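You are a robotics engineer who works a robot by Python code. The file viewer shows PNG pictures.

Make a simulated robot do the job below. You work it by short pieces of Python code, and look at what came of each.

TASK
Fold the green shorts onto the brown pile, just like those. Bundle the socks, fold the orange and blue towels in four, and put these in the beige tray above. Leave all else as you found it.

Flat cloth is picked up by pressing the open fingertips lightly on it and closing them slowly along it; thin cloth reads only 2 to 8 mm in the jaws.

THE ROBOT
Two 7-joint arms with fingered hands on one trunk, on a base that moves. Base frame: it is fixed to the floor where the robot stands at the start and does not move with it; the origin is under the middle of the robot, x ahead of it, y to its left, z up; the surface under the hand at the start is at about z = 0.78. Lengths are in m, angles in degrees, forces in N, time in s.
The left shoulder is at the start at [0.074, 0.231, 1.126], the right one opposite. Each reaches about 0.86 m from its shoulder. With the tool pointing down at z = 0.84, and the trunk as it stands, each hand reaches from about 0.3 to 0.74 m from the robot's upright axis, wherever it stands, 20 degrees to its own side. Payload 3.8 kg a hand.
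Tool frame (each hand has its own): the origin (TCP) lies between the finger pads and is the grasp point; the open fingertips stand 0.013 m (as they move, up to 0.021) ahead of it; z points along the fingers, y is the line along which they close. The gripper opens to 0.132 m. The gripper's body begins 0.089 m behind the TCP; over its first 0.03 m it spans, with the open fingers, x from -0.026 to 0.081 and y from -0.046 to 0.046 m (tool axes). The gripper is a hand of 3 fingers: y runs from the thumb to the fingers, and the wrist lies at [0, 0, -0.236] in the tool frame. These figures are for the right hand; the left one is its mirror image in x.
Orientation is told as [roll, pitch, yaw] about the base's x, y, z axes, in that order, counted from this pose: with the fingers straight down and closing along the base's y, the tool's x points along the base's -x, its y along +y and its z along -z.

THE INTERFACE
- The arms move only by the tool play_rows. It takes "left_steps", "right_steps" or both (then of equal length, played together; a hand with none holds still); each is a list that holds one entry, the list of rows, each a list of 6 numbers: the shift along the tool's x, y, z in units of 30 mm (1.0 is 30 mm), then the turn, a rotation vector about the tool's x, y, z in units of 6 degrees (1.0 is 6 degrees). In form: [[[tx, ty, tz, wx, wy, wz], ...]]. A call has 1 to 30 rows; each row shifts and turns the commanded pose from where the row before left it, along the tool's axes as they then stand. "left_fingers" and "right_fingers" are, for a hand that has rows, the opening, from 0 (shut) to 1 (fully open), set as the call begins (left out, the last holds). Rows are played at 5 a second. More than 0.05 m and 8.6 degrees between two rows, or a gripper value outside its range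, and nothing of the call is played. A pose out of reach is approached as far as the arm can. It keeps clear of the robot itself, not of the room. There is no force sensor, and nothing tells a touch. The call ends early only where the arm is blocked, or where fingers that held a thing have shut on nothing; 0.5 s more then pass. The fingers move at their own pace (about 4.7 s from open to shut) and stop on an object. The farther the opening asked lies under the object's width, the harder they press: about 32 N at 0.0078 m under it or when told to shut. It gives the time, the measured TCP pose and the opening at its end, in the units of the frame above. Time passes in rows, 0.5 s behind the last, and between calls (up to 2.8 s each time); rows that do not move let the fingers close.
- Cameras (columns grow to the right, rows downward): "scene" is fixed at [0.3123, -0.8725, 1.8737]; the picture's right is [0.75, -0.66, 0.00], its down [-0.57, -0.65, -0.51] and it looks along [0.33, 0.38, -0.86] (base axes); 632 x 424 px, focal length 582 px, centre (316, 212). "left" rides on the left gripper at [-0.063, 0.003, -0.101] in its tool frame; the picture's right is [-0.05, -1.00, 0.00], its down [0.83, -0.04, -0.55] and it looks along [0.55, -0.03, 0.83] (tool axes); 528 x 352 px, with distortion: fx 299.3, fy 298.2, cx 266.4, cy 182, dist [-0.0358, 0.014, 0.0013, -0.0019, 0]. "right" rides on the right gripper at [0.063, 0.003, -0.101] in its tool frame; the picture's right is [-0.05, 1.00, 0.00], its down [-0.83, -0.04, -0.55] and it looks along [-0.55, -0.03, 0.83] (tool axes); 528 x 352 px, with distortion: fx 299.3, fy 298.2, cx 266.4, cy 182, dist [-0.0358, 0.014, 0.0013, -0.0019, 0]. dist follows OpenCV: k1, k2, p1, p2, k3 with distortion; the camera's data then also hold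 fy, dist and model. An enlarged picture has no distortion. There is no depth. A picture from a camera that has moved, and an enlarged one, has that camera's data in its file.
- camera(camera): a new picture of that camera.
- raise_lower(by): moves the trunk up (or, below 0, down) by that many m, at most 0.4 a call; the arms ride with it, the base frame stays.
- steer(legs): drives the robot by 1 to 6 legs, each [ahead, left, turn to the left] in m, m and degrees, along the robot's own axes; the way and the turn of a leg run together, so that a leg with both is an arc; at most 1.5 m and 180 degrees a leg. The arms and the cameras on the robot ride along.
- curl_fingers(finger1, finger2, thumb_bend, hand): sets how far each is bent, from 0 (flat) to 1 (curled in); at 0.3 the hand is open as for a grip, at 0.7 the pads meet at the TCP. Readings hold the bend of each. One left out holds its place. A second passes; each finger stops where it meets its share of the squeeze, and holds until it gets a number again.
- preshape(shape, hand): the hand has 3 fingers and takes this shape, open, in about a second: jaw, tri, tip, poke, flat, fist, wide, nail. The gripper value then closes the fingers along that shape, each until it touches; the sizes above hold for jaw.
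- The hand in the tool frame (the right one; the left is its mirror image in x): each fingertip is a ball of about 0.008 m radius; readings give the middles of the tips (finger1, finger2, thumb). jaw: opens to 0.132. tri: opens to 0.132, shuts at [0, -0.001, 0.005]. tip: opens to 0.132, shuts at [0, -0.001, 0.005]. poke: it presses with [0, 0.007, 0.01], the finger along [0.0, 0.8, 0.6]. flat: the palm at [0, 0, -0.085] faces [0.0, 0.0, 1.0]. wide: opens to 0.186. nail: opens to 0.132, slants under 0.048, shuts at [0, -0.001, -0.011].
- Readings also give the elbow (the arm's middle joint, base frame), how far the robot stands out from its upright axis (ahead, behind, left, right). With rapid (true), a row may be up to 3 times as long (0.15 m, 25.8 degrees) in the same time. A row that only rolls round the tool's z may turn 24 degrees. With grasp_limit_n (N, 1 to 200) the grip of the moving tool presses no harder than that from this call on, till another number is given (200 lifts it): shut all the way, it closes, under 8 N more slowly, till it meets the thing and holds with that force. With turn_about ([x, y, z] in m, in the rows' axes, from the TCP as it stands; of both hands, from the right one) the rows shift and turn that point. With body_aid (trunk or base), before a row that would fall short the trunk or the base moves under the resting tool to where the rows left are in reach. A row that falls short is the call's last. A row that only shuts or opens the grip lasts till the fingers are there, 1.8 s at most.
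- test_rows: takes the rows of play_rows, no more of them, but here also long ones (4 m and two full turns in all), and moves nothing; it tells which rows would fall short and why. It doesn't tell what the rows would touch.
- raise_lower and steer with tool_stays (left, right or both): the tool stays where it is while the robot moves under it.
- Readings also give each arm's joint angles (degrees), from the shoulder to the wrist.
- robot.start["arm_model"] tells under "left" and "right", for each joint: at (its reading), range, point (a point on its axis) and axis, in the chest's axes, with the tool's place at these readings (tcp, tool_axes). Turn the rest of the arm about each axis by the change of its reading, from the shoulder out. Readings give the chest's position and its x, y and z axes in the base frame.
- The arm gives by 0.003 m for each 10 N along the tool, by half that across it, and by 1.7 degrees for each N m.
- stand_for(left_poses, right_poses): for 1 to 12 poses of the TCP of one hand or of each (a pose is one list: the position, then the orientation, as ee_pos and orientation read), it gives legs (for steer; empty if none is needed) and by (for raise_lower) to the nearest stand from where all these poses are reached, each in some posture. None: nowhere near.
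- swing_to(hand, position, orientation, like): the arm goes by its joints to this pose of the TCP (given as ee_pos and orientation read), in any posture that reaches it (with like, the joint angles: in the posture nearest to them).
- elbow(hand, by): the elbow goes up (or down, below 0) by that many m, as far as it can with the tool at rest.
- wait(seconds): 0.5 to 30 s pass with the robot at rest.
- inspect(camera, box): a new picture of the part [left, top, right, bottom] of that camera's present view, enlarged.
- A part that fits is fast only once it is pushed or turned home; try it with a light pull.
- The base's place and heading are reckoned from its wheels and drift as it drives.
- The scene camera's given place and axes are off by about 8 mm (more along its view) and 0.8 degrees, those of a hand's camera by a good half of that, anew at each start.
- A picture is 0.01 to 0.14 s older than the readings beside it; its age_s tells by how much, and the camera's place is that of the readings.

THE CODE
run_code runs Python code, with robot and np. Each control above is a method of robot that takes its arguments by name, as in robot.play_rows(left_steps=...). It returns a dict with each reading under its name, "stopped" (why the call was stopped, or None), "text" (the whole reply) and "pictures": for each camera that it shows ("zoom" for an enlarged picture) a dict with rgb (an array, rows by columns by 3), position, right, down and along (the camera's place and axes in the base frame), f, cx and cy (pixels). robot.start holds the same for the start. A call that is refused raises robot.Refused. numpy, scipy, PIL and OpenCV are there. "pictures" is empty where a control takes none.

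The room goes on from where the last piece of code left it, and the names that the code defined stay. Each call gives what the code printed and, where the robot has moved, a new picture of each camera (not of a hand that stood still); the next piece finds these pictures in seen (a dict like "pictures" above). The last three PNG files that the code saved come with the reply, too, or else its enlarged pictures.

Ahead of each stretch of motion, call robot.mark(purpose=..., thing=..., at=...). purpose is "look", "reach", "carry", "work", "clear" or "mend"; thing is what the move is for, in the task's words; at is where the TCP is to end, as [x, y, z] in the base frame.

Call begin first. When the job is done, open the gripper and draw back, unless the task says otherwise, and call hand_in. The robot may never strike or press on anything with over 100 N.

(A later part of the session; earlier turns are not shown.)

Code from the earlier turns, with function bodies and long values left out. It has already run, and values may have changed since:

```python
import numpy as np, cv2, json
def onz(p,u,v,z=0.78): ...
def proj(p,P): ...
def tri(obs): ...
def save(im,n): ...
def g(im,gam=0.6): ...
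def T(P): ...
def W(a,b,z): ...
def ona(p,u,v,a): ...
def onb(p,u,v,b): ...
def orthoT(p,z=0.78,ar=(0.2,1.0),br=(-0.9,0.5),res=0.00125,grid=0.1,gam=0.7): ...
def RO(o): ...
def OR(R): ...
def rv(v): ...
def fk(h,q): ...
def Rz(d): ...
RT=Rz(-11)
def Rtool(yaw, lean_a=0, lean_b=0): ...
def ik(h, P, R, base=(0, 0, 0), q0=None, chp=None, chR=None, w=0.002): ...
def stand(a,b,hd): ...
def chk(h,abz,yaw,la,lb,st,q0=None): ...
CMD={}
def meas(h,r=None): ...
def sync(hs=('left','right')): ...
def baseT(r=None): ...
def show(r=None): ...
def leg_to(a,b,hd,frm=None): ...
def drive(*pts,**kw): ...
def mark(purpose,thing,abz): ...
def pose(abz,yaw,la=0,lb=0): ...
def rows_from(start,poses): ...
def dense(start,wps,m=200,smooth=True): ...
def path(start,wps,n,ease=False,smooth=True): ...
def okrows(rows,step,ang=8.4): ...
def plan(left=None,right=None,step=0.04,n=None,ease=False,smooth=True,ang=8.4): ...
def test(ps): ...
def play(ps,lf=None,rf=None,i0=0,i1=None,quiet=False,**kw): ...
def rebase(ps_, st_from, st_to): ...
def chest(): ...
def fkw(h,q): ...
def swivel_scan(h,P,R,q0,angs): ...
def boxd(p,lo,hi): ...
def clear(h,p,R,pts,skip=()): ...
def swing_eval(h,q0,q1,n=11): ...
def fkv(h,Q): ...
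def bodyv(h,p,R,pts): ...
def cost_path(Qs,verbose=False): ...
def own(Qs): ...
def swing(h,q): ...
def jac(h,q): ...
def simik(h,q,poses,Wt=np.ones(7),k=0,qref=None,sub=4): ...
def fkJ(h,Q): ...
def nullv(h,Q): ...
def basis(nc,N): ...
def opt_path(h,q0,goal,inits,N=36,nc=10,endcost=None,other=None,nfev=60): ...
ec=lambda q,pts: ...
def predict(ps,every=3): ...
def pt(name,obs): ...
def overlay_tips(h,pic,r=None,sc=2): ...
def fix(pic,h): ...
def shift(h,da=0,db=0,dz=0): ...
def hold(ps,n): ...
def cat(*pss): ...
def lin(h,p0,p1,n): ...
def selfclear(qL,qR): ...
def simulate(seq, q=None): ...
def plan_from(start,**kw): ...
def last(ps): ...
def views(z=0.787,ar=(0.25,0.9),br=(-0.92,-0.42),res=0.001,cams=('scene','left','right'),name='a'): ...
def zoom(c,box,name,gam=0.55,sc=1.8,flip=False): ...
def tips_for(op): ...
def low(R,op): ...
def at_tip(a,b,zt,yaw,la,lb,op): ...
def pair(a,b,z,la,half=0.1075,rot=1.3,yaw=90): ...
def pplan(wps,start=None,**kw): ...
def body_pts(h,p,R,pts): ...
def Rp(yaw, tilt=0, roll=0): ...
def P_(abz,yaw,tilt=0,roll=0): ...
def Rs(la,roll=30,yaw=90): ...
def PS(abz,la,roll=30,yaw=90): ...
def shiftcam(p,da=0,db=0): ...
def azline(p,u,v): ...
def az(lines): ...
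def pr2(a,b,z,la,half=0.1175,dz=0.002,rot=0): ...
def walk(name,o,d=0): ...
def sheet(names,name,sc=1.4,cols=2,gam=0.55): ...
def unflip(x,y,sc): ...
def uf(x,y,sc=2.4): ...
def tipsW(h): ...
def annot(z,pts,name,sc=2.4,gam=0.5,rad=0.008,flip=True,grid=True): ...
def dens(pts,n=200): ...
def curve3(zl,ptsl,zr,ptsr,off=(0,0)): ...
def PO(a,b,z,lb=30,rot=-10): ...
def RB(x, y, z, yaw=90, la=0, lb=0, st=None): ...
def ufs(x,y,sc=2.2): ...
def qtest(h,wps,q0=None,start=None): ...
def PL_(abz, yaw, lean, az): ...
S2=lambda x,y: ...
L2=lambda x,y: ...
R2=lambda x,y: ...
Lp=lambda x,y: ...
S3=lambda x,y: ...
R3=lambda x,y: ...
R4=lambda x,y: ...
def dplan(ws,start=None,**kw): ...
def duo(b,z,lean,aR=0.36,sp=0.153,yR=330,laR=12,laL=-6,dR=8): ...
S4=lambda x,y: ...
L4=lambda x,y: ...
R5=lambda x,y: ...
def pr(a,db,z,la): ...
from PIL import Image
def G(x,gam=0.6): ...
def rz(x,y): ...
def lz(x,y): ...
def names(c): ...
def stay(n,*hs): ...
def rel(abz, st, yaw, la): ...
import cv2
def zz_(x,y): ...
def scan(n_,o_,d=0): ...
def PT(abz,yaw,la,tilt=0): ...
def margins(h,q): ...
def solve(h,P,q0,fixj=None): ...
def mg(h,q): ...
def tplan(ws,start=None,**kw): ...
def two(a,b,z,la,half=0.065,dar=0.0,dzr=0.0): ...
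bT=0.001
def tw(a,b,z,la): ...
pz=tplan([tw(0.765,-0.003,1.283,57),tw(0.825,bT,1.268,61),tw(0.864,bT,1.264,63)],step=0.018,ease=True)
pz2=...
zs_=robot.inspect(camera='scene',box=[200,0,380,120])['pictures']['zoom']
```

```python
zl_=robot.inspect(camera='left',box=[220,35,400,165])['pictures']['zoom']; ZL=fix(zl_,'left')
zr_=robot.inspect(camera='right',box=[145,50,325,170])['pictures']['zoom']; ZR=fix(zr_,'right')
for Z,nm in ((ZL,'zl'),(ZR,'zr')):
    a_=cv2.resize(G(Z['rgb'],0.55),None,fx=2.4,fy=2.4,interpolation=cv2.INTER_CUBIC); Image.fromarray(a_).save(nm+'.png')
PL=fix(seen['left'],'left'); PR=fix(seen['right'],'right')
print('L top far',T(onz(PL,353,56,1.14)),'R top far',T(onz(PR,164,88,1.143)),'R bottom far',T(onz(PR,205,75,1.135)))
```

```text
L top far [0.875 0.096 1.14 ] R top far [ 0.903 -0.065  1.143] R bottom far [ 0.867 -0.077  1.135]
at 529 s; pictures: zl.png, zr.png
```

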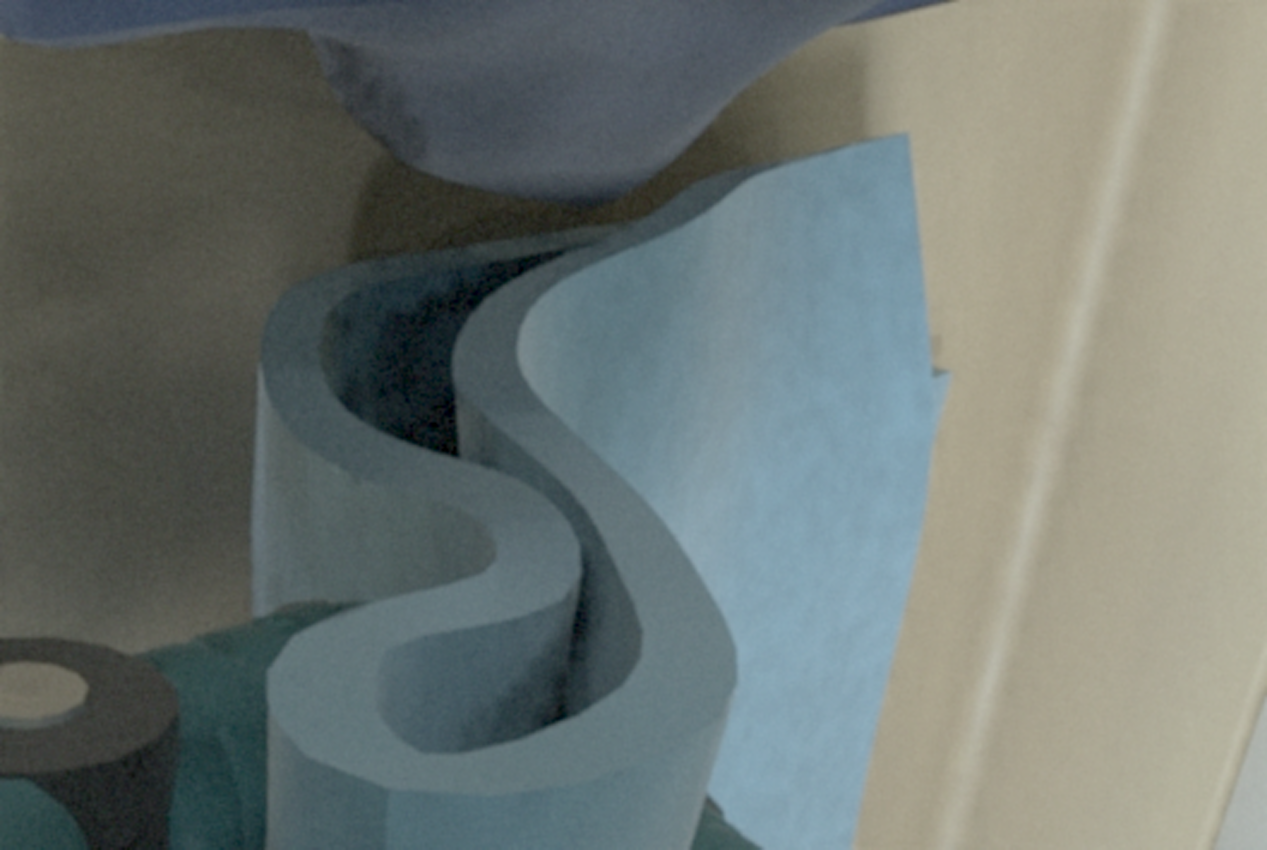

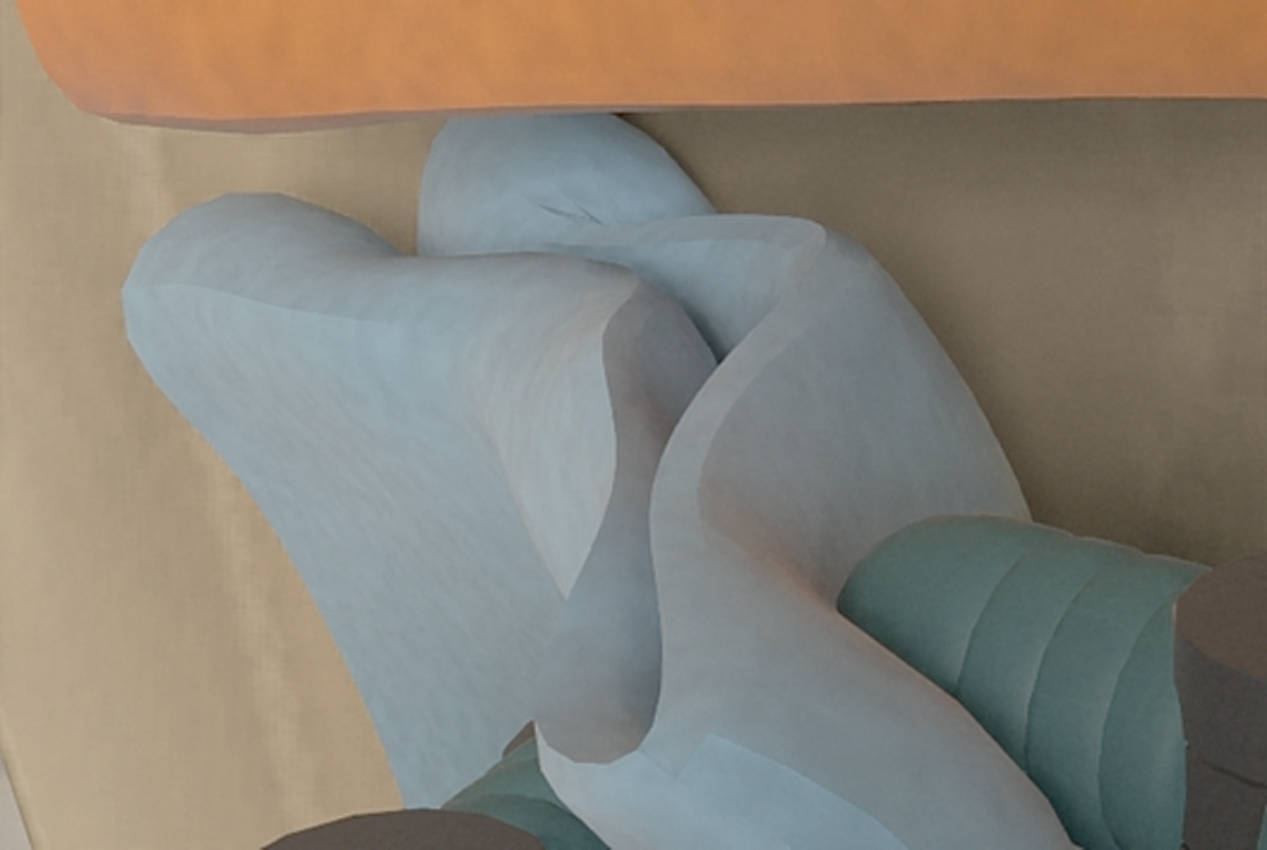

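```python
prl=tplan([tw(0.760,bT,1.199,38),tw(0.733,bT,1.216,38),tw(0.70,bT,1.238,38)],n=9,ease=True)
simulate([('rows',prl)])
for i,(p,R) in enumerate(prl['left']):
    op=min(0.042,0.028*0.2*(i+3)); tip=T(p+R@np.array([0,op/2+0.008,0.005])); print(np.round(tip[[0,2]],3),end=' ')
mark('clear','blue towel',(0.70,bT,1.238))
play(cat(stay(2,'left','right'),prl),lf=0.042,rf=0.042)
zs_=robot.inspect(camera='scene',box=[190,0,400,140])['pictures']['zoom']; ZS=fix(zs_,'scene')
Image.fromarray(G(zs_['rgb'],0.7)).resize((1200,805),Image.LANCZOS).save('zs.png')
```

```text
rows left 9 q [ 131.   43.  -52.   72. -112.  104.   52.] err 0.000 lim [ 39.  60.  92.  56.  48.  11. 120.] {'shelf': 0.006, 'rail': 0.442, 'wall': 0.137, 'table': 0.318, 'lwall': 0.799, 'shelf2': 0.154} elb [0.426 0.269 1.253]
rows right 9 q [148.  46. -85.  70. -89.  86.  56.] err 0.000 lim [ 22.  63.  60.  54.  73.  29. 116.] {'shelf': 0.004, 'rail': 0.291, 'wall': 0.133, 'table': 0.318, 'lwall': 1.133, 'shelf2': 0.315} elb [ 0.4   -0.299  1.322]
   self (0.022, [0.115, 0.112]) hand dist max 0.125
[0.761 1.175] [0.752 1.18 ] [0.741 1.185] [0.727 1.19 ] [0.714 1.196] [0.702 1.202] [0.692 1.208] [0.684 1.213] [0.679 1.217] t 532.4 stopped None base [ 0.066 -0.027  1.5  ] chest [0.0905, -0.0418, 1.1059]
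  left tcp [0.6978, 0.0634, 1.2389] dev mm [-0.6, -0.3, -0.1] ang 0.1 z [0.62, 0.01, -0.79] y [-0.79, -0.02, -0.62] open 0.0434 bend [0.57, 0.57, 0.57] 
     tips [[-0.0123, 0.0292, 0.0047], [0.0121, 0.0288, 0.0048], [-0.0005, -0.0297, 0.0042]] q [130.7, 42.9, -52.1, 72.0, -111.6, 103.8, 51.8] elb [0.425 0.27  1.253]
  right tcp [0.7011, -0.0624, 1.2378] dev mm [-0.5, -0.7, 0.8] ang 0.3 z [0.62, 0.02, -0.79] y [-0.79, -0.02, -0.62] open 0.0437 bend [0.57, 0.57, 0.57] 
     tips [[0.0122, 0.0307, 0.0053], [-0.0125, 0.0284, 0.0051], [-0.0004, -0.0301, 0.0038]] q [148.6, 46.7, -86.4, 70.9, -87.6, 85.1, 56.2] elb [ 0.397 -0.3    1.325]
at 532 s; pictures: scene, right, left, zs.png
```

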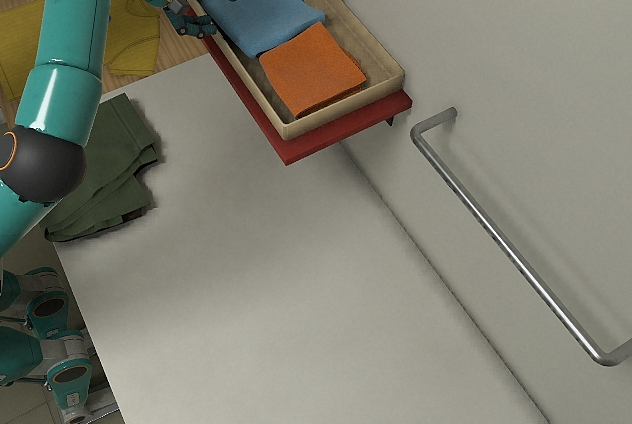

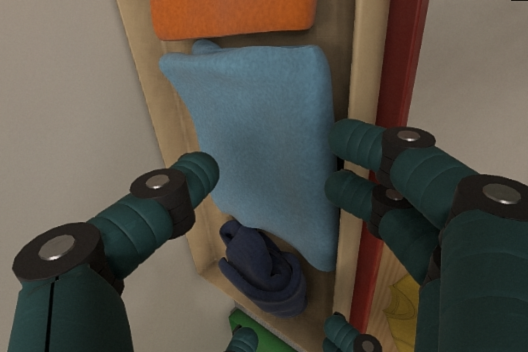

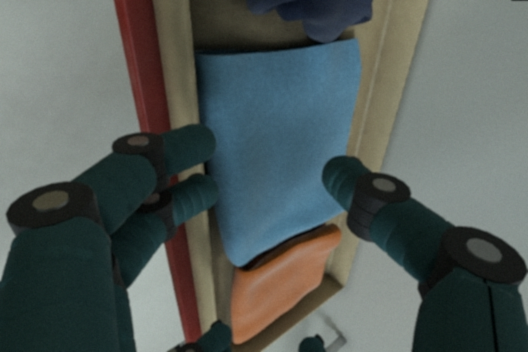

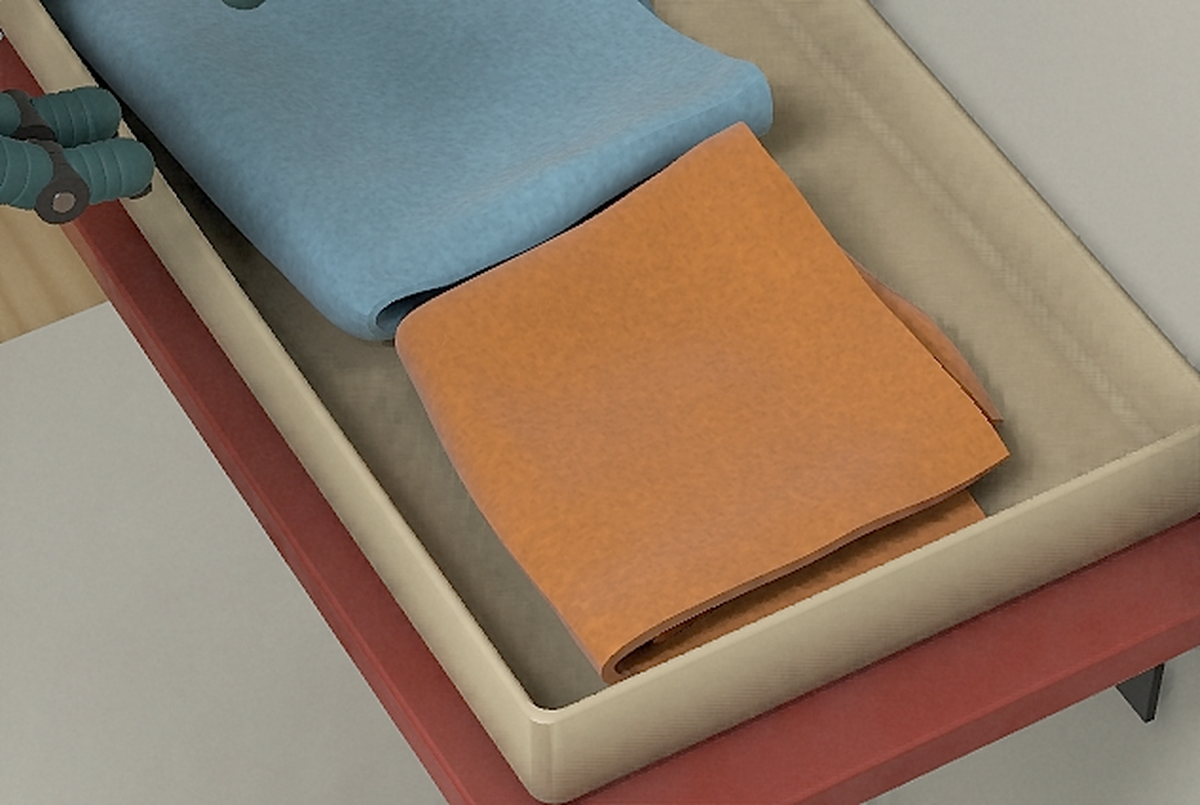

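```python
views(z=1.138,ar=(0.66,0.96),br=(-0.30,0.26),res=0.001,cams=('left','right'),name='a')
zr_=robot.inspect(camera='right',box=[130,10,400,345])['pictures']['zoom']
a_=cv2.resize(G(zr_['rgb'],0.6)[::-1,::-1],None,fx=2.4,fy=2.4,interpolation=cv2.INTER_CUBIC); Image.fromarray(a_).save('zr.png')
pe=plan(left=[PS((0.61,0.14,1.235),45,0)],right=[PS((0.615,-0.17,1.235),45,0)],step=0.014,ease=True)
print(len(pe['left'])); simulate([('rows',pe)]); test(pe)
```

```text
13
rows left 13 q [ 123.   63.  -43.  105. -106.  108.   62.] err 0.000 lim [ 40.  67.  95.  39.  53.   7. 110.] {'shelf': 0.056, 'rail': 0.479, 'wall': 0.213, 'table': 0.316, 'lwall': 0.688, 'shelf2': 0.156} elb [0.389 0.38  1.231]
rows right 13 q [152.  73. -85. 107. -91.  86.  68.] err 0.000 lim [ 18.  71.  61.  37.  73.  29. 104.] {'shelf': 0.054, 'rail': 0.318, 'wall': 0.21, 'table': 0.32, 'lwall': 1.138, 'shelf2': 0.331} elb [ 0.334 -0.434  1.319]
   self (0.03, [0.126, 0.124]) hand dist max 0.310
13 rows: every row is in reach
left fingertips at the last pose, as now bent (base frame): [[0.611, 0.036, 1.211], [0.606, 0.012, 1.211], [0.649, 0.016, 1.254]]
right fingertips at the last pose, as now bent (base frame): [[0.551, -0.293, 1.211], [0.556, -0.27, 1.212], [0.594, -0.289, 1.254]]
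at 532 s; pictures: scene, a.png, zr.png
```

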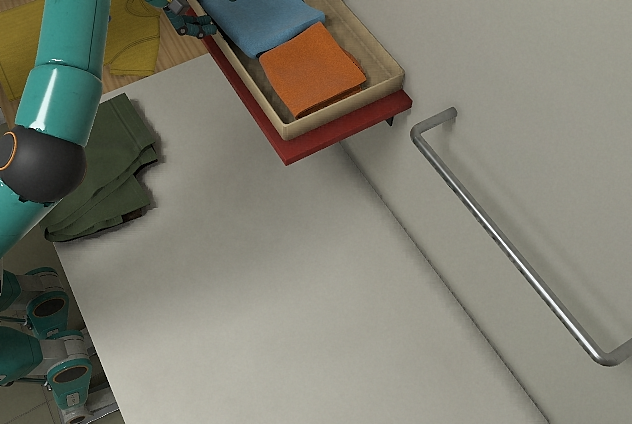

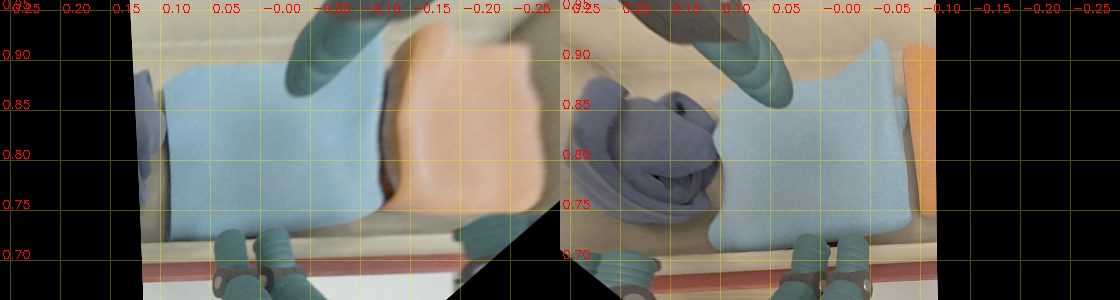

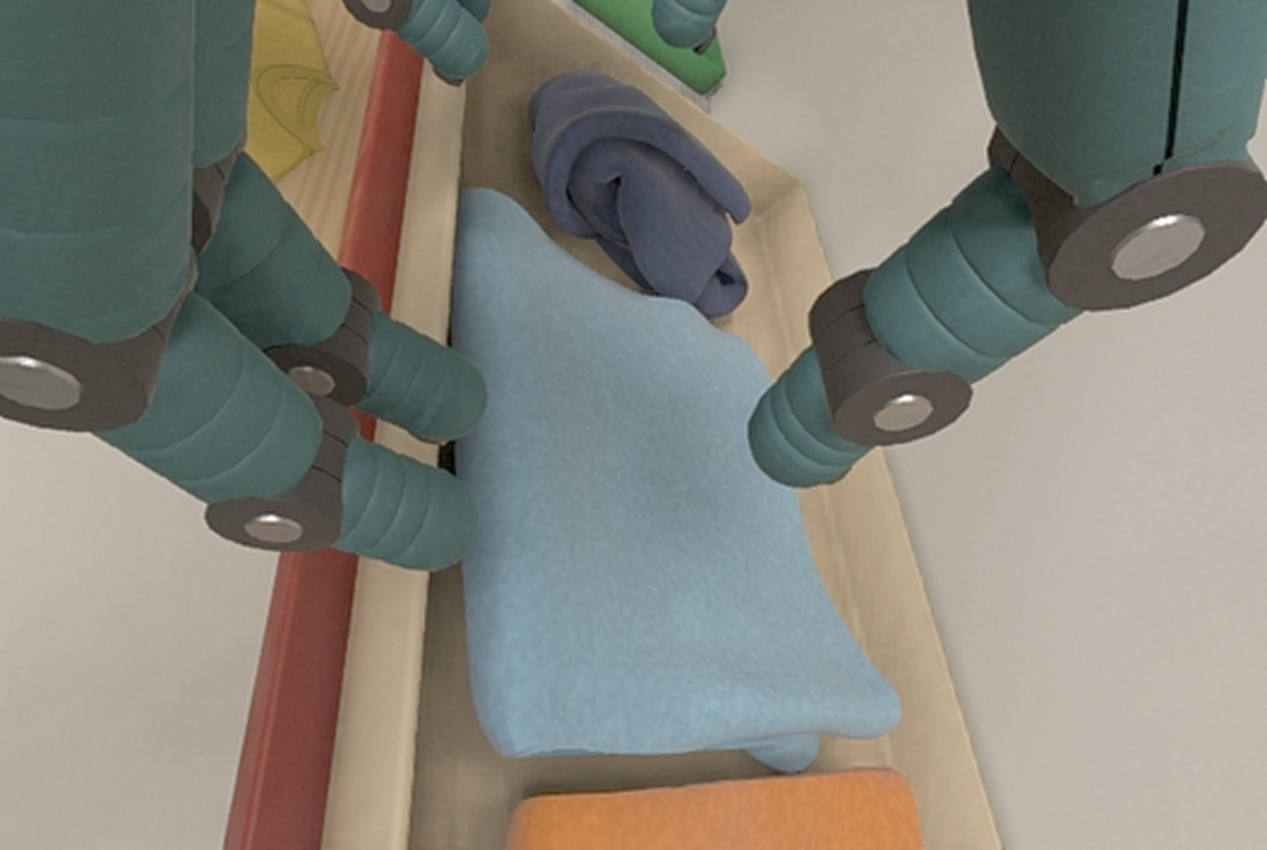

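```python
mark('clear','beige tray',(0.36,0.0,1.235))
play(pe,lf=0.1319,rf=0.1319,quiet=True)
drive((-0.19,-0.03,1.5))
s0=robot.start['pictures']['scene']['rgb']
Image.fromarray(np.vstack([G(s0,0.75),G(seen['scene']['rgb'],0.75)])).resize((1106,1484),Image.LANCZOS).save('cmp.png')
```

```text
[[-0.2563176881548063, 0.0034475539773868176, 0.0]]
t 537.9 stopped None base [-0.195 -0.027  1.6  ] chest [-0.1668, 0.0038, 1.1056]
  left tcp [0.3482, 0.1361, 1.2349] dev mm [0.0, 0.0, 0.0] ang 0.0 z [0.71, 0.01, -0.71] y [-0.71, -0.0, -0.71] open 0.1316 bend [0.3, 0.3, 0.29] 
     tips [[-0.0127, 0.0743, 0.0061], [0.0125, 0.0737, 0.0051], [0.0004, -0.0751, 0.0045]] q [127.9, 65.9, -51.7, 105.6, -101.8, 102.5, 63.8] elb [0.111 0.383 1.252]
  right tcp [0.3533, -0.1744, 1.2354] dev mm [0.0, 0.0, 0.0] ang 0.0 z [0.71, 0.01, -0.71] y [-0.71, -0.0, -0.71] open 0.1313 bend [0.3, 0.3, 0.28] 
     tips [[0.0128, 0.0736, 0.0052], [-0.0124, 0.074, 0.005], [0.0005, -0.0751, 0.0039]] q [152.1, 73.3, -85.5, 107.0, -90.5, 85.7, 67.6] elb [ 0.072 -0.439  1.319]
at 538 s; pictures: scene, right, left, cmp.png
```

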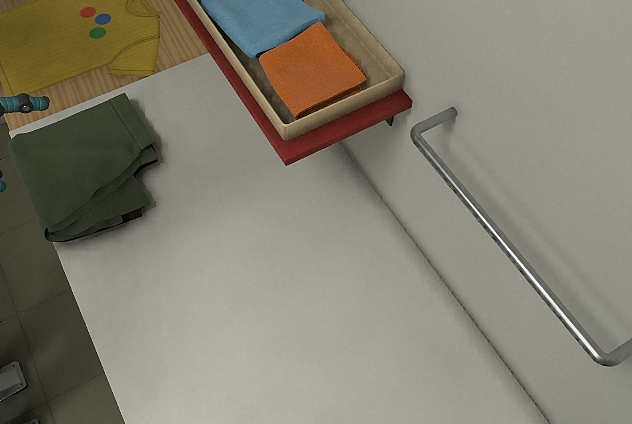

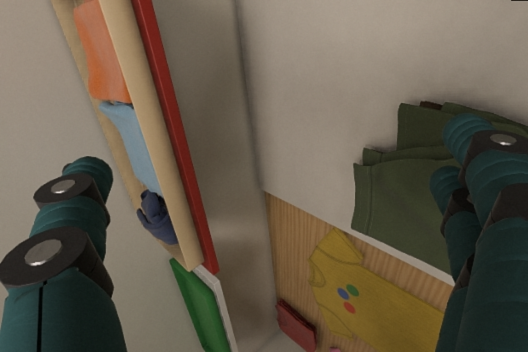

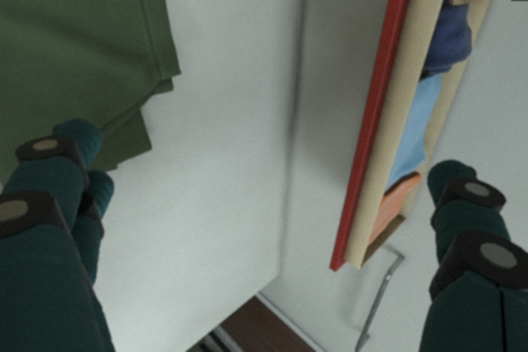

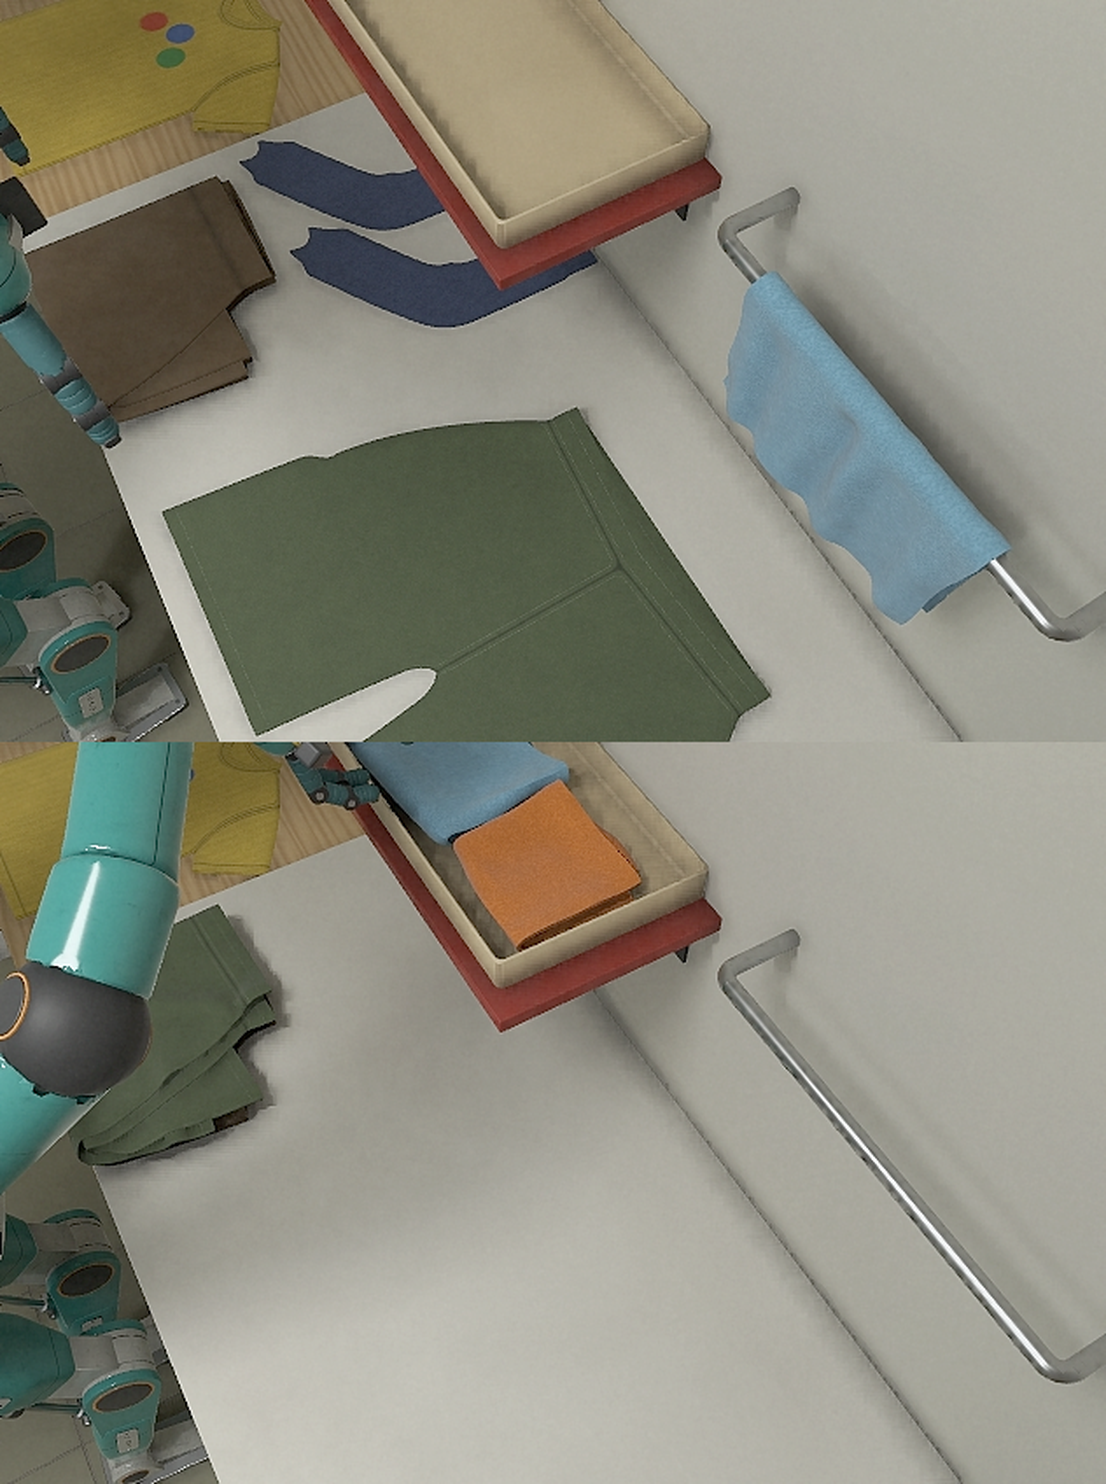

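Request:
hand_in()

```text
Handed in.
```

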